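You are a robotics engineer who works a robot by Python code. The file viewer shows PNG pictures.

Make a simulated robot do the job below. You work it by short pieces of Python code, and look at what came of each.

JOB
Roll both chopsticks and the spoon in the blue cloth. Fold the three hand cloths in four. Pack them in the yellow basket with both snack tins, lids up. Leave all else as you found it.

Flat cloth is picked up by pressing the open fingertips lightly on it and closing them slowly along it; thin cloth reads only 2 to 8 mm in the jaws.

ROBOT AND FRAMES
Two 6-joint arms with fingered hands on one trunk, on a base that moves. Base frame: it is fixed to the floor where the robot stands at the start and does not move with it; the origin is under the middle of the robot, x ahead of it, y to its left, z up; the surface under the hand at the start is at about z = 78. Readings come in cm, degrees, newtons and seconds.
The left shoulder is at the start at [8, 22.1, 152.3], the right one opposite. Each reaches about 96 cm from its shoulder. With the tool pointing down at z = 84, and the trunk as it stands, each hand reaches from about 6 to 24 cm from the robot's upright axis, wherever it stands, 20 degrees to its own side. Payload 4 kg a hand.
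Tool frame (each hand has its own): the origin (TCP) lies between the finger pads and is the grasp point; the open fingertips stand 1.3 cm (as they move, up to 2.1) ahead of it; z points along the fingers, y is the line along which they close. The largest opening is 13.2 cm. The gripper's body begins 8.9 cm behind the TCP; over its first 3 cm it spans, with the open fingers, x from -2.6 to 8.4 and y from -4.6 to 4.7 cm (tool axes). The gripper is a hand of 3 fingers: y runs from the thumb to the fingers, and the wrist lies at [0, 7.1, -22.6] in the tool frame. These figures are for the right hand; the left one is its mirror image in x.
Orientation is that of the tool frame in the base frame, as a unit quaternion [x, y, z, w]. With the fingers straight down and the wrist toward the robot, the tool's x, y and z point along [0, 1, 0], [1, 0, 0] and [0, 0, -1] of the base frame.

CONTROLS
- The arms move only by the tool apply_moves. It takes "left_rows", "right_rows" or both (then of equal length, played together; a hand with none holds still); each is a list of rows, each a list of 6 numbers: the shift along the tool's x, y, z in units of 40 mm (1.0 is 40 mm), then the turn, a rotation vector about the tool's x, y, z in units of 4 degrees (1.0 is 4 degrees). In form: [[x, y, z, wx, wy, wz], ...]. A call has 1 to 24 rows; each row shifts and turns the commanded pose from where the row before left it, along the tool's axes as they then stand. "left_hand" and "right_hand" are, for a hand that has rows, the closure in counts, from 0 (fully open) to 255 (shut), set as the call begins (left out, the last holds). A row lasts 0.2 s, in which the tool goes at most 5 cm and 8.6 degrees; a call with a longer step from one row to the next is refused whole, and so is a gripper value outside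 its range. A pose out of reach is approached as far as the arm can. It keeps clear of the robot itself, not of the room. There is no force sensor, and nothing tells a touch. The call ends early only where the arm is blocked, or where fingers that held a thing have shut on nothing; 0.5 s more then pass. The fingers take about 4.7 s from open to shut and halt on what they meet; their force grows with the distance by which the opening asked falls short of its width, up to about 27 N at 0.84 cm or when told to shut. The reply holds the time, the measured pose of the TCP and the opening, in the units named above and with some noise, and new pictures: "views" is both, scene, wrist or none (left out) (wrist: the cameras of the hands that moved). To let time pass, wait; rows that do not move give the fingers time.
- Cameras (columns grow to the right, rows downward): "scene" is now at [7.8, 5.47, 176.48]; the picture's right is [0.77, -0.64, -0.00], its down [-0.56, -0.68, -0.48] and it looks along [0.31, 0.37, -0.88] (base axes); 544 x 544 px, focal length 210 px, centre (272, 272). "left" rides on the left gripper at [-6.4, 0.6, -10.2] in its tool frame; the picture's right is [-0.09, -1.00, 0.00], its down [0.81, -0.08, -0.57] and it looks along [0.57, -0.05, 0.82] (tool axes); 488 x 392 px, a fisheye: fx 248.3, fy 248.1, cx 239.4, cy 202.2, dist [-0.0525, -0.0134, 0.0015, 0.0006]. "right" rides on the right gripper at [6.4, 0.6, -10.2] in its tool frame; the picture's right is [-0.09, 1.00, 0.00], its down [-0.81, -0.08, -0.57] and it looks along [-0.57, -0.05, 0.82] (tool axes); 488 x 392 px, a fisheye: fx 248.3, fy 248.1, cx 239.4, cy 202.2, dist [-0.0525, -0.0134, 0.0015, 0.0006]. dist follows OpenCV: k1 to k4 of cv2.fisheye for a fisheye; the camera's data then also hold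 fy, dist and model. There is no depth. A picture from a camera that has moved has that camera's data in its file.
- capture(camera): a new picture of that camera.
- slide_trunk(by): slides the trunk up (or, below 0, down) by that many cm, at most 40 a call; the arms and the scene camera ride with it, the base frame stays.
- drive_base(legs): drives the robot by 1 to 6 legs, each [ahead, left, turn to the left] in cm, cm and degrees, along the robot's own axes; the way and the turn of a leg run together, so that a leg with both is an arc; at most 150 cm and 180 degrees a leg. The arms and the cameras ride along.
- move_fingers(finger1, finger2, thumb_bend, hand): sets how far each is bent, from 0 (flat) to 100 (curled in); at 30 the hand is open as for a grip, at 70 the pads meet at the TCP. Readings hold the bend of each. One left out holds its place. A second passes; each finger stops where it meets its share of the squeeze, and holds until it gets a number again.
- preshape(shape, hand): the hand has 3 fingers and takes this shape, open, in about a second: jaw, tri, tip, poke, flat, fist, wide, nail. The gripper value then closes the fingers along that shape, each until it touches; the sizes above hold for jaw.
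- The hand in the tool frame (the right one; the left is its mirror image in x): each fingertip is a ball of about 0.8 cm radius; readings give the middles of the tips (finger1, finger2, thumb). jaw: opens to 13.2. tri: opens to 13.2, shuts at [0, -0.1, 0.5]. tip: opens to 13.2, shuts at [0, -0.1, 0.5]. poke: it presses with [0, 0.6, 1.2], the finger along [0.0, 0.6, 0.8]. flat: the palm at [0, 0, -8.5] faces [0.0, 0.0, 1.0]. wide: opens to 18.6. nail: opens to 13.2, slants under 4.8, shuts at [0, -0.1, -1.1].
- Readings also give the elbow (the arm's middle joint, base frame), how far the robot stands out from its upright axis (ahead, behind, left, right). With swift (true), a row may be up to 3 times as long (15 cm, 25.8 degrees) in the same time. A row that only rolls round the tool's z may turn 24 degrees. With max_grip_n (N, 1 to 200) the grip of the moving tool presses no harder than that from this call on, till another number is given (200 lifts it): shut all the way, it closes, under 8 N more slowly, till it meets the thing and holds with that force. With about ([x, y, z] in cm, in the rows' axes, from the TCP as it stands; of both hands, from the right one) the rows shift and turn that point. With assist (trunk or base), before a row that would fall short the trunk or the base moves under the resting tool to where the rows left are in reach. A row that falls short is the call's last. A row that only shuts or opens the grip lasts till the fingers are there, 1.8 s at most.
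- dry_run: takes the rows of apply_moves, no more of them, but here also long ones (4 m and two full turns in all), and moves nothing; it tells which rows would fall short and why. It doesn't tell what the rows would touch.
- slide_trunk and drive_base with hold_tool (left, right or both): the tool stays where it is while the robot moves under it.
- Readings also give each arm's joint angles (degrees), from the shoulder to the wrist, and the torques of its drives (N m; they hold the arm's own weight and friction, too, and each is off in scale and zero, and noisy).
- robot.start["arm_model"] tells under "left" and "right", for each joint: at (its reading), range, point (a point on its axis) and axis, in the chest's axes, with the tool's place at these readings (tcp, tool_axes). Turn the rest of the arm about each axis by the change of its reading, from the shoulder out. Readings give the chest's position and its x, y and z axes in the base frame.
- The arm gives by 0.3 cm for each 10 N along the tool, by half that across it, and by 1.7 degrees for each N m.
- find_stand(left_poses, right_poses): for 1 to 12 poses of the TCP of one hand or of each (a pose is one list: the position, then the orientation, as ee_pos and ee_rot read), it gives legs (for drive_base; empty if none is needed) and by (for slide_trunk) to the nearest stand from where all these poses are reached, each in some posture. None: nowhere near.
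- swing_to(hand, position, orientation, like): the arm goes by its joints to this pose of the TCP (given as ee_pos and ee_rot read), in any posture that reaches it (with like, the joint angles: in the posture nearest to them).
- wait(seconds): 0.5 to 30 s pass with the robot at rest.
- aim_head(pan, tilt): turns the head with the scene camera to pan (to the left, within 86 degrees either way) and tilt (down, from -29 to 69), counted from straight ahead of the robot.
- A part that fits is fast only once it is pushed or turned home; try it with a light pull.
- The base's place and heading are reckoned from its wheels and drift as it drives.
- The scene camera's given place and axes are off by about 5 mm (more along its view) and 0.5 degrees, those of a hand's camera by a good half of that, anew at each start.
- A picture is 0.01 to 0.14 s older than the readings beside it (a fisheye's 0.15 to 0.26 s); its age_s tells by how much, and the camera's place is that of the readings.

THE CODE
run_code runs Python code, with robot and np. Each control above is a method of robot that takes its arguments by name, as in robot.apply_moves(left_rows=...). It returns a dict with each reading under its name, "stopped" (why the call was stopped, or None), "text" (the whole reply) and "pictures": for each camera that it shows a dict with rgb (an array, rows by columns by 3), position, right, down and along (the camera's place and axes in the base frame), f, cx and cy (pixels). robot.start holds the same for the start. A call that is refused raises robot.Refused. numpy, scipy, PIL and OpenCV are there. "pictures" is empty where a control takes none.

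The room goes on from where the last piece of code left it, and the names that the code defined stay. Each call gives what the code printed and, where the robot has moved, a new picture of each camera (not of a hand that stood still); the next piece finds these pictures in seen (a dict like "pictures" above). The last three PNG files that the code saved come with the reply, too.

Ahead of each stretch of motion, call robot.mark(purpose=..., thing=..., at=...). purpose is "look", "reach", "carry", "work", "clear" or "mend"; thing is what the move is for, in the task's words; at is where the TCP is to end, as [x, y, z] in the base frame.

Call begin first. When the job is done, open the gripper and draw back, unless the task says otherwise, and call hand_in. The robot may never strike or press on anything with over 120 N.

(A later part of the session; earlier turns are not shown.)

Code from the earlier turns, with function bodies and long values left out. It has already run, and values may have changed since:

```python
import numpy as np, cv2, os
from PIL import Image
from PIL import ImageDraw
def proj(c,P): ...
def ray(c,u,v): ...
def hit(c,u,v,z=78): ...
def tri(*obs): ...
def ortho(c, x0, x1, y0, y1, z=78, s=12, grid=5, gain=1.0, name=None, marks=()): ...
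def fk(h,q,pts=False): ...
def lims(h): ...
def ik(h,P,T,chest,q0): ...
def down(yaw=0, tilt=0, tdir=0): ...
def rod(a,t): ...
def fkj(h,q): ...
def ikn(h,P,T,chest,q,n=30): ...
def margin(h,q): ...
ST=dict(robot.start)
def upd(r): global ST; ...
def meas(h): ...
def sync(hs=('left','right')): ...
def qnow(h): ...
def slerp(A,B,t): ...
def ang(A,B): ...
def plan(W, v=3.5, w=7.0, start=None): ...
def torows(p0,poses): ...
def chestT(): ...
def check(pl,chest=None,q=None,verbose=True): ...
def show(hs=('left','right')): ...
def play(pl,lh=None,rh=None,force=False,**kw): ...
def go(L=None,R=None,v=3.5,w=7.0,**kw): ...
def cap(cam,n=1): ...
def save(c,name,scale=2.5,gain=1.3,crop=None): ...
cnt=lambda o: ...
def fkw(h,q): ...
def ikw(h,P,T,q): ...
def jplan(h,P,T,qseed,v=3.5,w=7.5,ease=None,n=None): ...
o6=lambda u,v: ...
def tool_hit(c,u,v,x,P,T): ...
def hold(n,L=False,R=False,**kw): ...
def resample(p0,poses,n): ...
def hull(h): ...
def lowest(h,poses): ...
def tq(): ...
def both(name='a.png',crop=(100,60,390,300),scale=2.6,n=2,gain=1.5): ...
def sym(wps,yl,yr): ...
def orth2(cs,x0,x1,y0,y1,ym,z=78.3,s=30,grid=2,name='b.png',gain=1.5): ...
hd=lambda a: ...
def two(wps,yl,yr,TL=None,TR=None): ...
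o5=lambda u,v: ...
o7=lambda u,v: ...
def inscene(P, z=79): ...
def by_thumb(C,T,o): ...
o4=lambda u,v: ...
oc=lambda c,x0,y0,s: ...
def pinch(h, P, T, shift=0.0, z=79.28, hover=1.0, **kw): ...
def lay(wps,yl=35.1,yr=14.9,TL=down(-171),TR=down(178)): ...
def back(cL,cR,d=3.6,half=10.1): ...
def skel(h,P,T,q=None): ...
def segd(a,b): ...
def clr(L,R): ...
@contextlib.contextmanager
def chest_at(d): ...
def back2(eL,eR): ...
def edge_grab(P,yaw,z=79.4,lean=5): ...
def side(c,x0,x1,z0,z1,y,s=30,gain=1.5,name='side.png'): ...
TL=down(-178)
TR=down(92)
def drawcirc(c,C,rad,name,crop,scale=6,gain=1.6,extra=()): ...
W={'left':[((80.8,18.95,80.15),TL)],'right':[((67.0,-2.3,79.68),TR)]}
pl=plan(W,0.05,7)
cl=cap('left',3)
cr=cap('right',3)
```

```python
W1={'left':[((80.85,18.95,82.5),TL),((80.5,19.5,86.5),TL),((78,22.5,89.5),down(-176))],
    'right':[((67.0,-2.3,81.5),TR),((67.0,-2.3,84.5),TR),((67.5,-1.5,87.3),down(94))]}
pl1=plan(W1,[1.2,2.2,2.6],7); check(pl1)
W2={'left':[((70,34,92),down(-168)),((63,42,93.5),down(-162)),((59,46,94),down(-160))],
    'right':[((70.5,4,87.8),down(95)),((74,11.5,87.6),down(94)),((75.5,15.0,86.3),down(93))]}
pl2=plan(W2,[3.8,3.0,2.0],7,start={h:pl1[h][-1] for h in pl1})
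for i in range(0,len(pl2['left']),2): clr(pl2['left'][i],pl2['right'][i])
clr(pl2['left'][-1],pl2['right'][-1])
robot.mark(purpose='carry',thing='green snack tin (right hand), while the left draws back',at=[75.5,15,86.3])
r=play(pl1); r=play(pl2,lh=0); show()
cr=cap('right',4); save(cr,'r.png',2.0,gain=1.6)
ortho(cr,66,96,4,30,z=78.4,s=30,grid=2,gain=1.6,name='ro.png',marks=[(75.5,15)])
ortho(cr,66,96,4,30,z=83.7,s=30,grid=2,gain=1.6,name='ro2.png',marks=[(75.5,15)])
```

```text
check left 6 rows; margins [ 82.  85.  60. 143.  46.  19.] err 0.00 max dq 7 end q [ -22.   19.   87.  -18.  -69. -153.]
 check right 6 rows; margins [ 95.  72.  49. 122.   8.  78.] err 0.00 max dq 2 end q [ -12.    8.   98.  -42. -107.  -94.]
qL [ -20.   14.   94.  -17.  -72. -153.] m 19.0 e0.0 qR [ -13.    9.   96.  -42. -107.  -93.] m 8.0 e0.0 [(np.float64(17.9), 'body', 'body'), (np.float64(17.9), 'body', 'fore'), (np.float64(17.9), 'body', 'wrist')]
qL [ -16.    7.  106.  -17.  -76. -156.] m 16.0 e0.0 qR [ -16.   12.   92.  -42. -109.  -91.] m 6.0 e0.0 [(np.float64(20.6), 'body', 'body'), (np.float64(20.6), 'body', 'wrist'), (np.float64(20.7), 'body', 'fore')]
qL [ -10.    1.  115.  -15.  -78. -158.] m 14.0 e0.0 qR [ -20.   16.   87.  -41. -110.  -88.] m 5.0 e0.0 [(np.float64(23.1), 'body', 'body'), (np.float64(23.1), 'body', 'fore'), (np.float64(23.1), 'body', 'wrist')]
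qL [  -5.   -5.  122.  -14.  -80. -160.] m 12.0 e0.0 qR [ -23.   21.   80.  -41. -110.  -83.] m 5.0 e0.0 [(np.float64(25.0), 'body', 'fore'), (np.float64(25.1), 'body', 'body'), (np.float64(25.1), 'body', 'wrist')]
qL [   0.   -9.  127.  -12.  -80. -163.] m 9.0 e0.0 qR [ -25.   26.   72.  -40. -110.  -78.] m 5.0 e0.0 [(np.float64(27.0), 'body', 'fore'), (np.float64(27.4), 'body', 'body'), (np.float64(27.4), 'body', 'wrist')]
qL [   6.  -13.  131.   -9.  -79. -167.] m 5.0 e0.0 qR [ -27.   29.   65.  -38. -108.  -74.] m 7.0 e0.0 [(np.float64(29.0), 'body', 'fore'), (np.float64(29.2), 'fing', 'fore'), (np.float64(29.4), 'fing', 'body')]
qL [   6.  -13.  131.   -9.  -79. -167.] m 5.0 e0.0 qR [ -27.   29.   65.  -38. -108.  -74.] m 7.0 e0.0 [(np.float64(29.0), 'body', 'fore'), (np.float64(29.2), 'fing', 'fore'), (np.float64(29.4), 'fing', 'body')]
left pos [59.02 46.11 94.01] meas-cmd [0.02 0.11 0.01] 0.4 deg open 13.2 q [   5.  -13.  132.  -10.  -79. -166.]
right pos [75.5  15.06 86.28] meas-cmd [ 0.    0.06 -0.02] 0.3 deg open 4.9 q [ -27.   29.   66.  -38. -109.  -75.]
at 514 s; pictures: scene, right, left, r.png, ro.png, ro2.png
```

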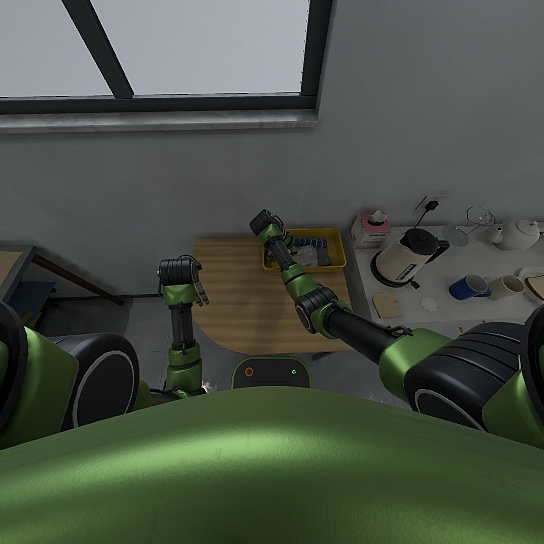

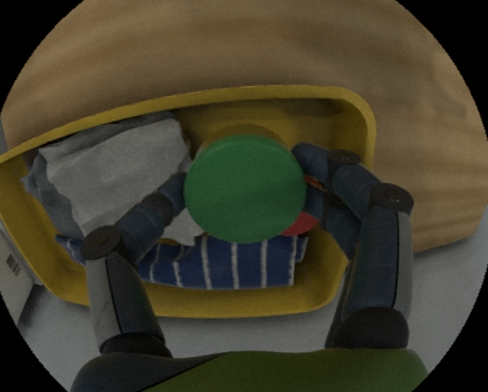

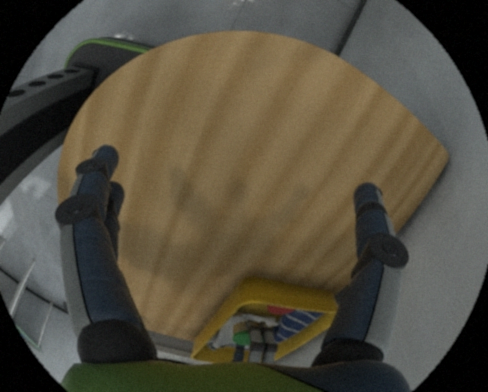

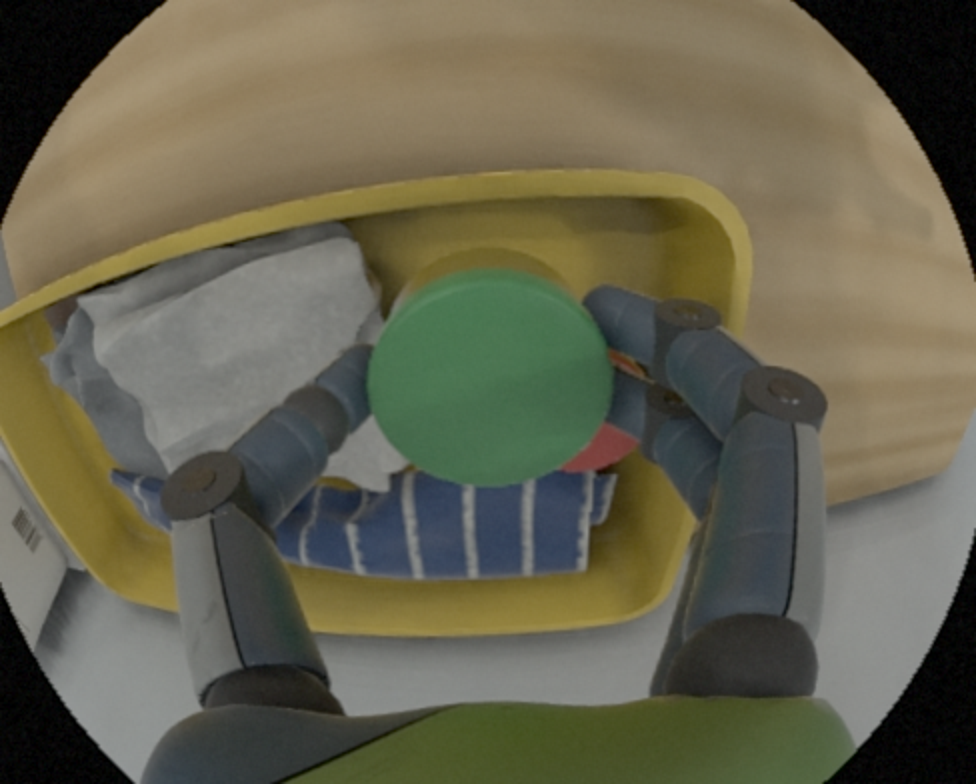

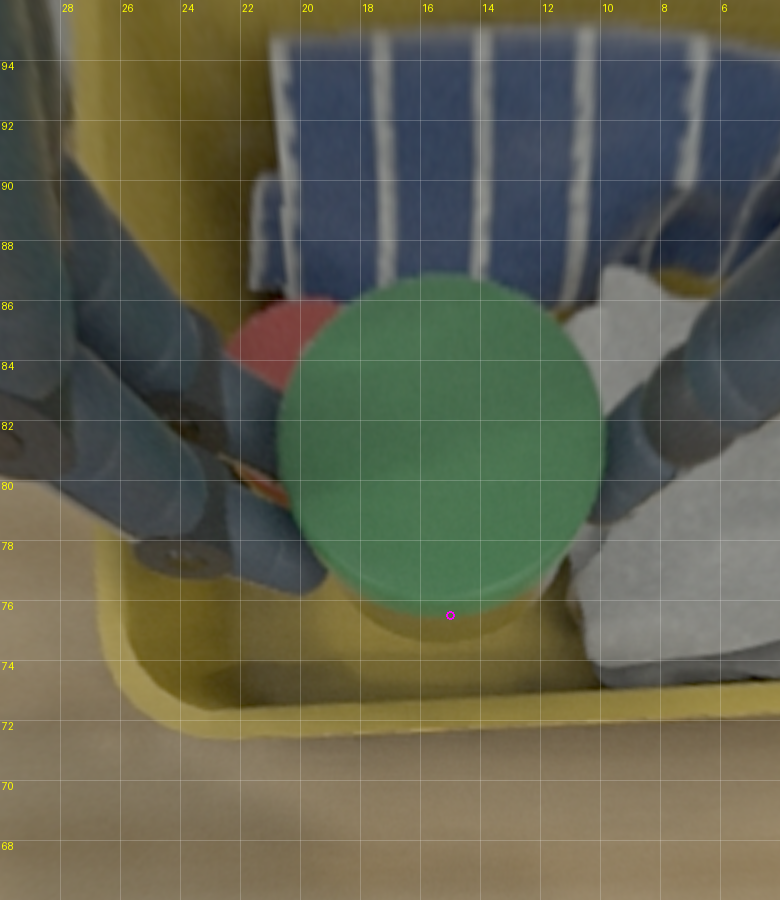

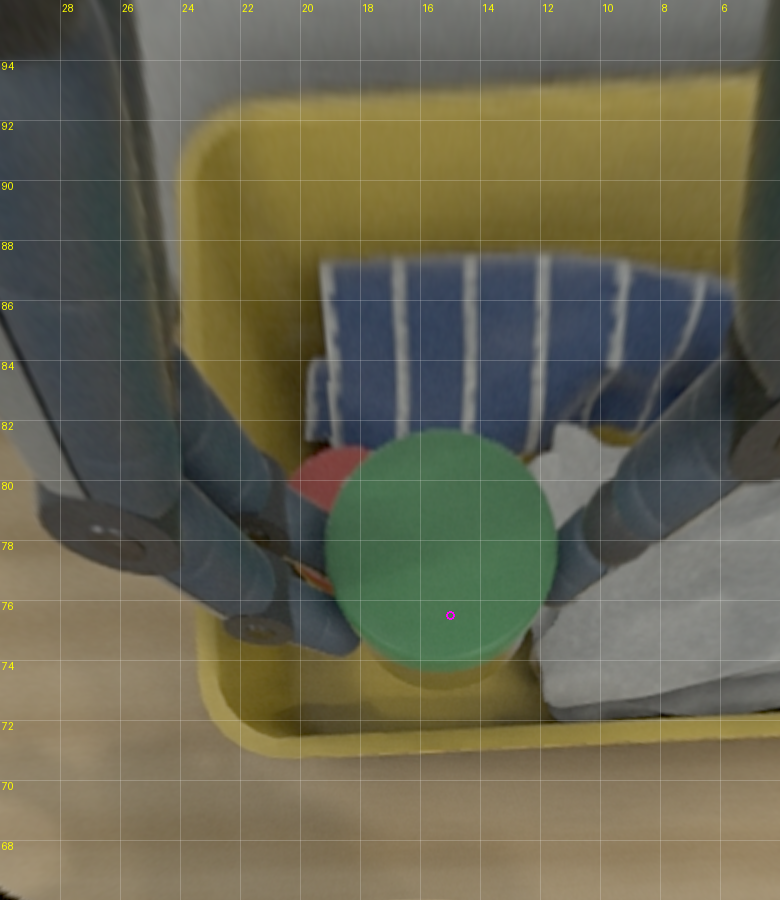

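```python
TR=down(93)
pl=plan({'right':[((75.6,15.2,82.6),TR),((75.6,15.2,80.7),TR),((75.6,15.2,80.05),TR)]},[1.9,1.0,0.35],7); check(pl)
robot.mark(purpose='carry',thing='green snack tin',at=[75.6,15.2,80.05])
r=play(pl); show(['right']); print(ST['right_fingertips'])
cr=cap('right',4); save(cr,'r.png',2.0,gain=1.6)
cl=cap('left',6); save(cl,'l.png',6,gain=1.6,crop=(185,270,345,375))
```

```text
check right 6 rows; margins [ 80.  93.  49. 126.   9. 100.] err 0.00 max dq 5 end q [-27.  31.  51. -37. -99. -67.]
right pos [75.63 15.16 80.09] meas-cmd [ 0.03 -0.04  0.04] 0.4 deg open 4.9 q [ -27.   31.   52.  -37. -100.  -67.]
[[1.22, 3.22, 0.52], [-1.17, 3.25, 0.5], [-0.01, -3.2, 0.45]]
at 516 s; pictures: scene, right, r.png, l.png
```

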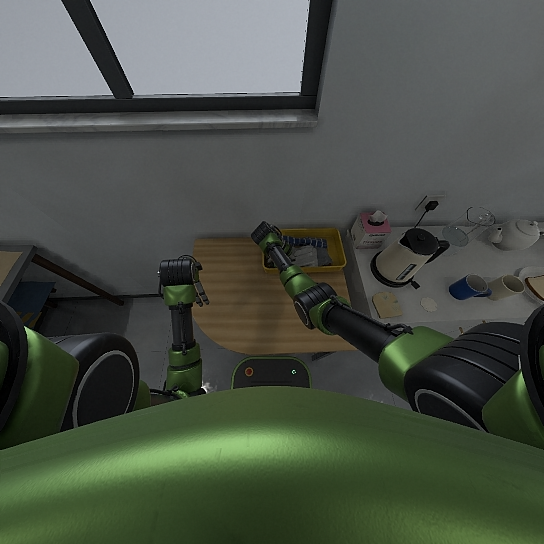

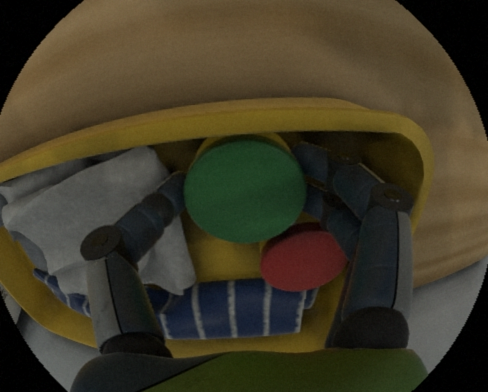

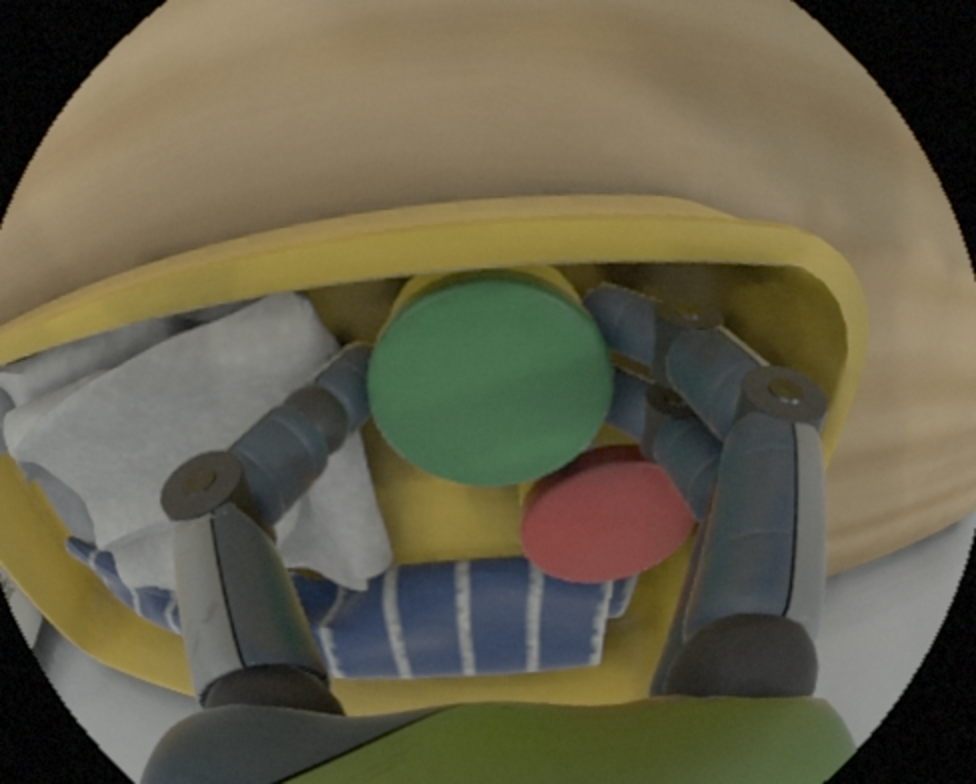

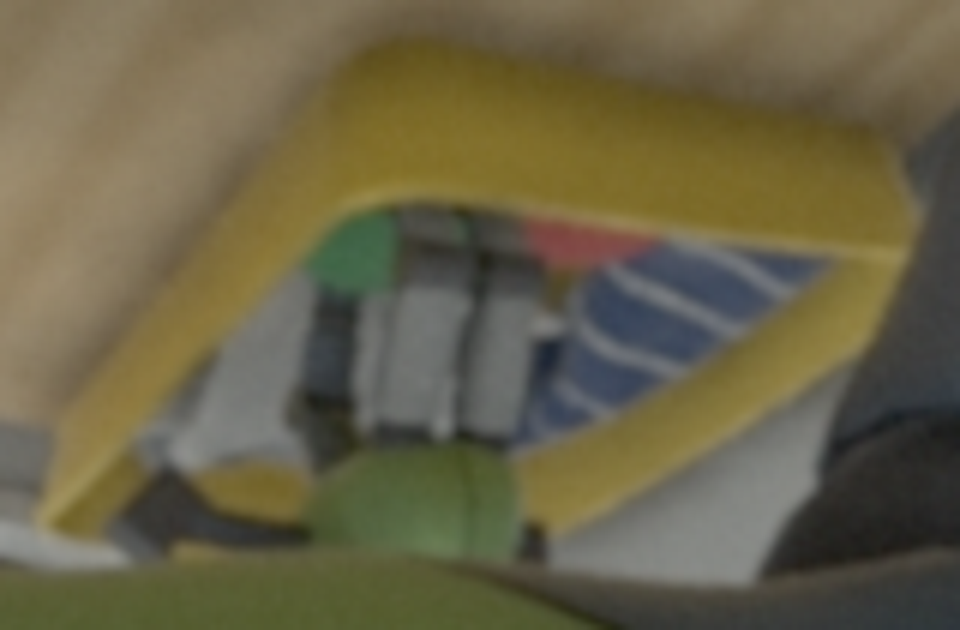

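```python
robot.mark(purpose='clear',thing='green snack tin',at=[73,6,92])
r=play(plan({'right':[((75.6,15.3,80.2),TR)]},0.04,7),rh=cnt(6.2)); show(['right'])
assert ST['right_opening']>5.9
pl=plan({'right':[((75.6,15.3,82.5),TR),((75.5,15.0,86),down(95)),((75.0,11,90),down(106,4,110)),((74,6,92),down(110,5,110))]},[1.2,2.0,3.0,3.0],7); check(pl)
r=play(pl); show(['right'])
cr=cap('right',6); save(cr,'r.png',2.2,gain=1.6)
ortho(cr,66,98,-16,28,z=80,s=24,grid=2,gain=1.5,name='ro.png')
```

```text
right pos [75.6  15.29 80.13] meas-cmd [ 0.   -0.01 -0.07] 0.3 deg open 6.24 q [ -27.   31.   52.  -37. -100.  -67.]
 check right 8 rows; margins [ 80.  84.  52. 117.   8.  69.] err 0.00 max dq 9 end q [ -21.   18.   90.  -47. -104. -103.]
right pos [73.98  5.92 91.95] meas-cmd [-0.02 -0.08 -0.05] 0.3 deg open 6.26 q [ -21.   18.   91.  -46. -104. -103.]
at 520 s; pictures: scene, right, r.png, ro.png
```

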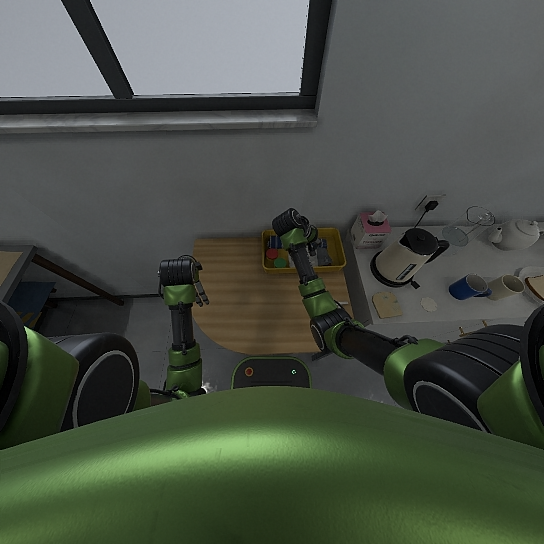

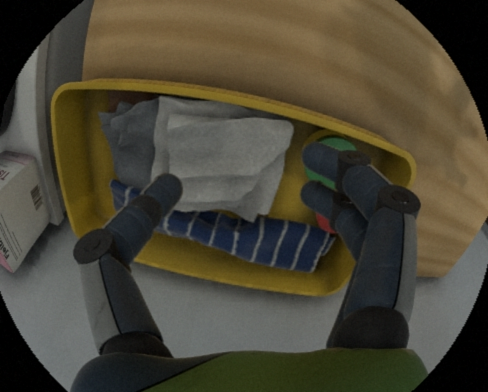

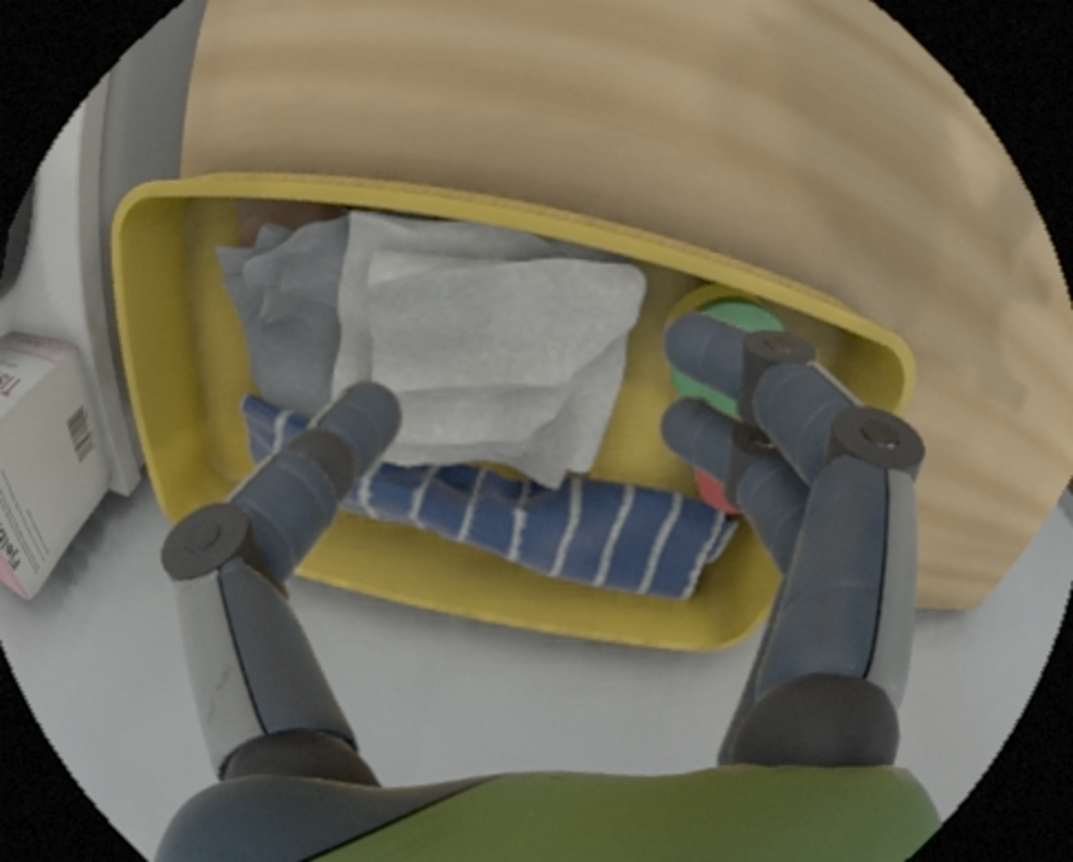

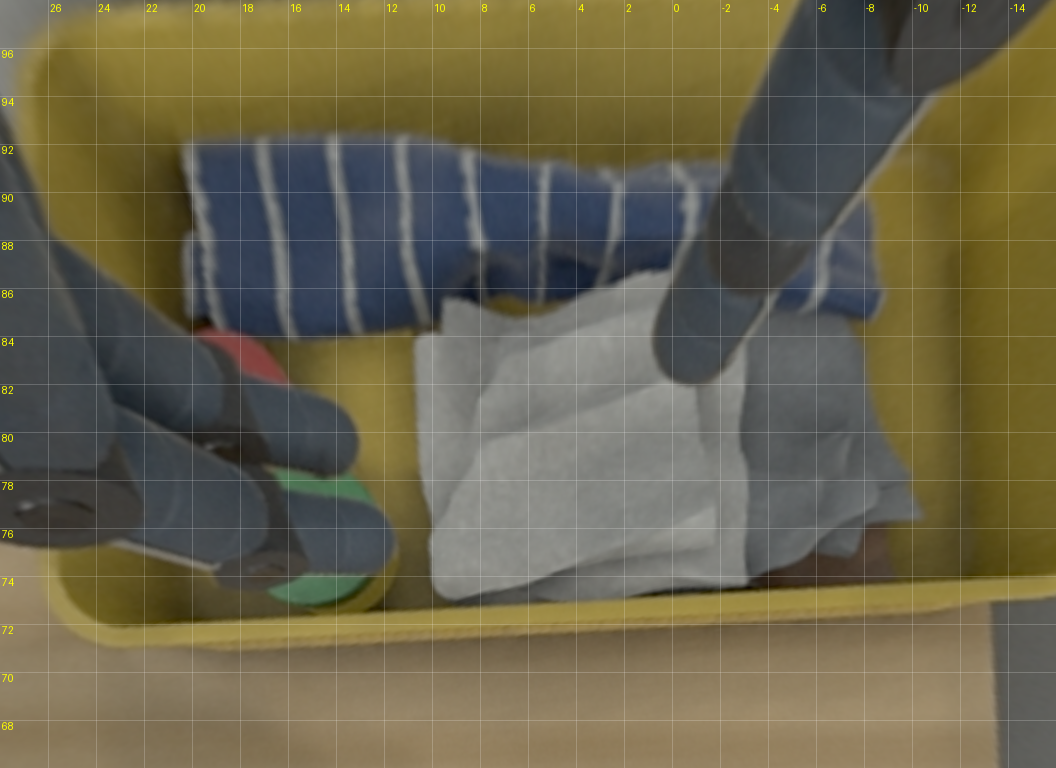

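```python
pl=plan({'right':[((66,2,95),down(120,4,150)),((56,-1,97),down(130,5,180))]},[3.2,2.6],7); check(pl)
robot.mark(purpose='clear',thing='the packed yellow basket',at=[56,-1,97])
r=play(pl,rh=0); show()
cs=cap('scene',10); save(cs,'s.png',5,crop=(180,200,400,370))
cr=cap('right',6); save(cr,'r.png',2.2,gain=1.4)
ortho(cs,30,100,-25,55,z=79,s=12,gain=1.2,name='so.png')
```

```text
check right 8 rows; margins [ 87.  52.  10. 118.  12.  46.] err 0.00 max dq 8 end q [ -17.  -14.  137.  -38.  -98. -126.]
left pos [58.95 46.   93.99] meas-cmd [-0.05  0.   -0.01] 0.4 deg open 13.2 q [   5.  -13.  132.  -10.  -79. -166.]
right pos [56.01 -1.09 96.98] meas-cmd [ 0.01 -0.09 -0.02] 0.1 deg open 13.2 q [ -17.  -14.  137.  -38.  -97. -126.]
at 522 s; pictures: scene, right, s.png, r.png, so.png
```

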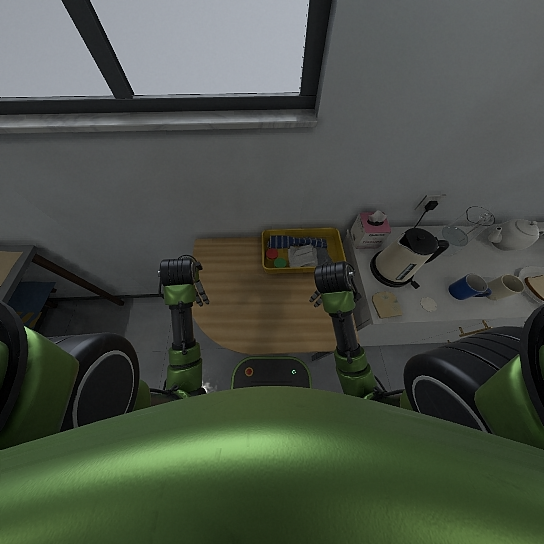

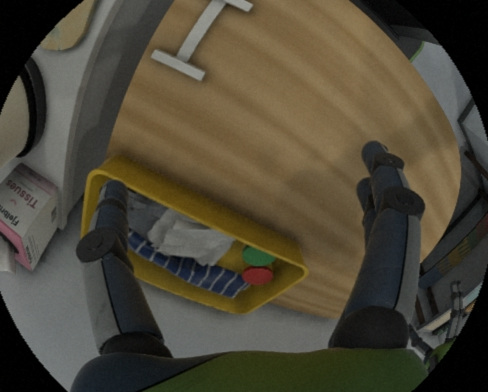

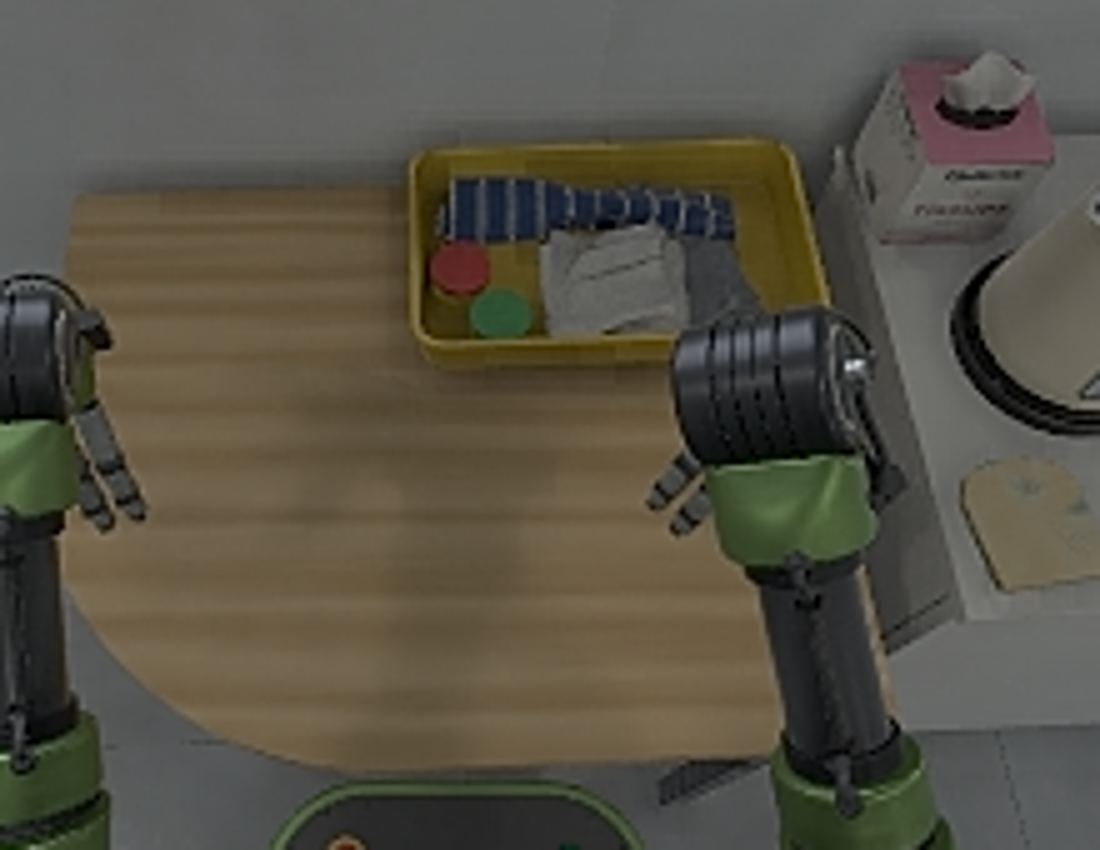

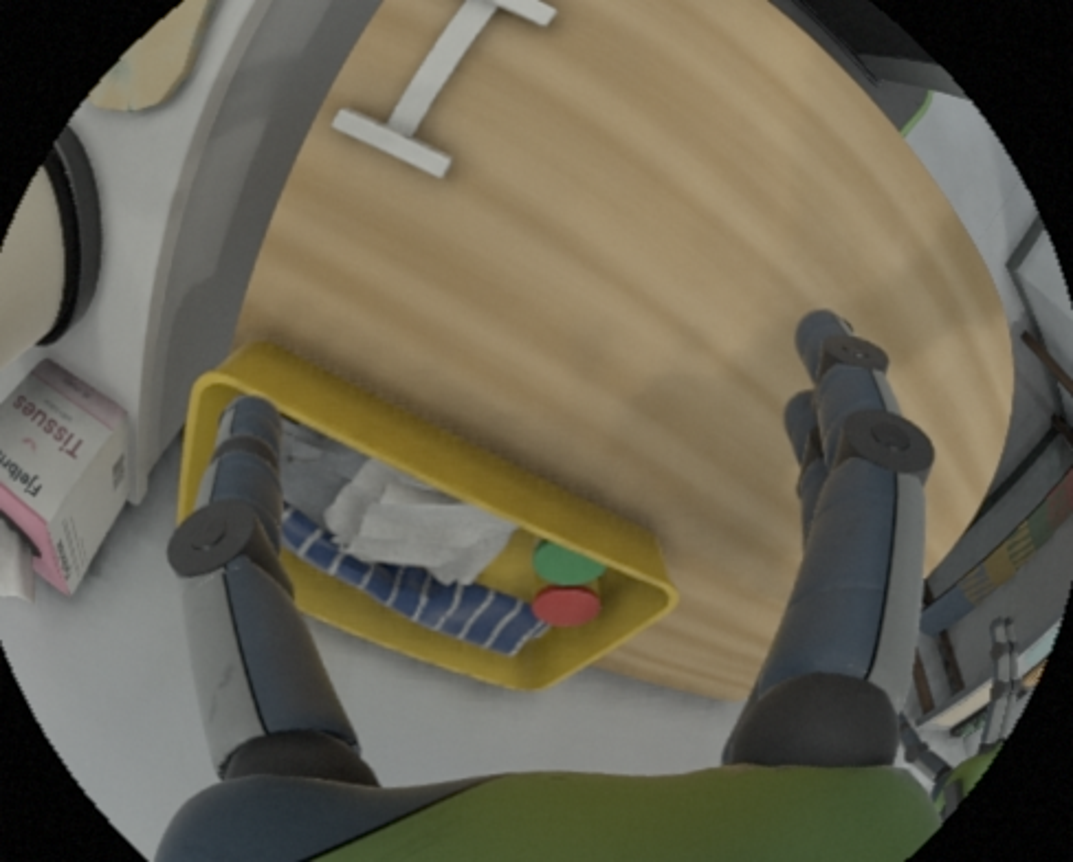

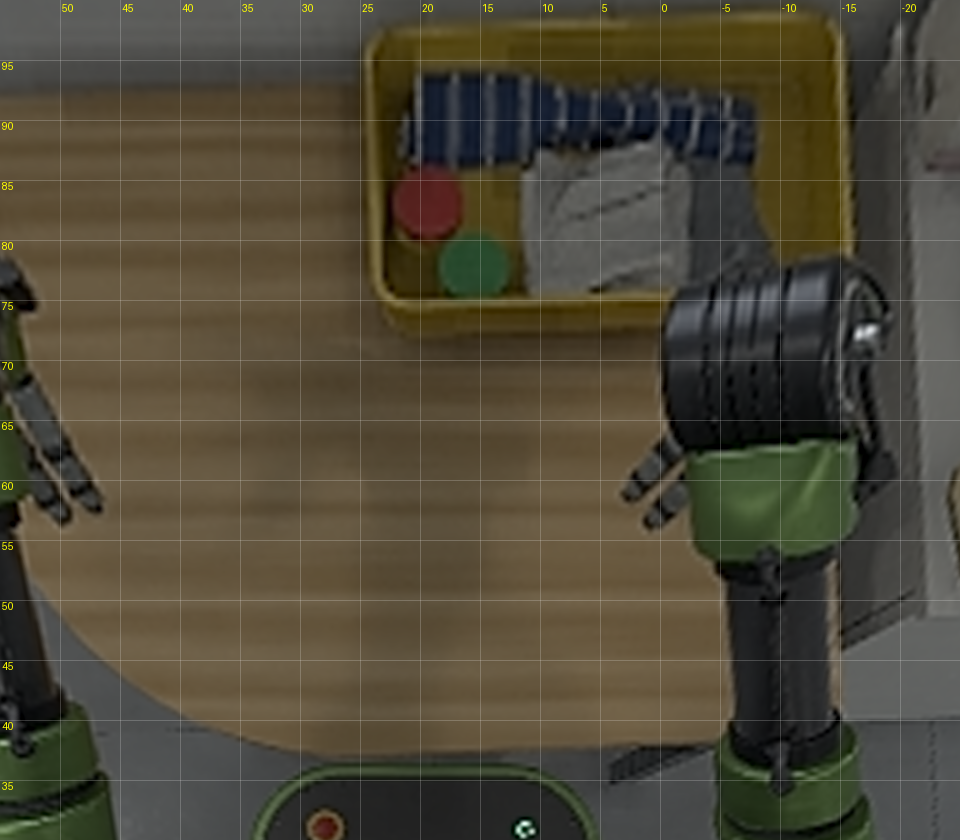

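Request:
hand_in()

```text
Handed in.
```

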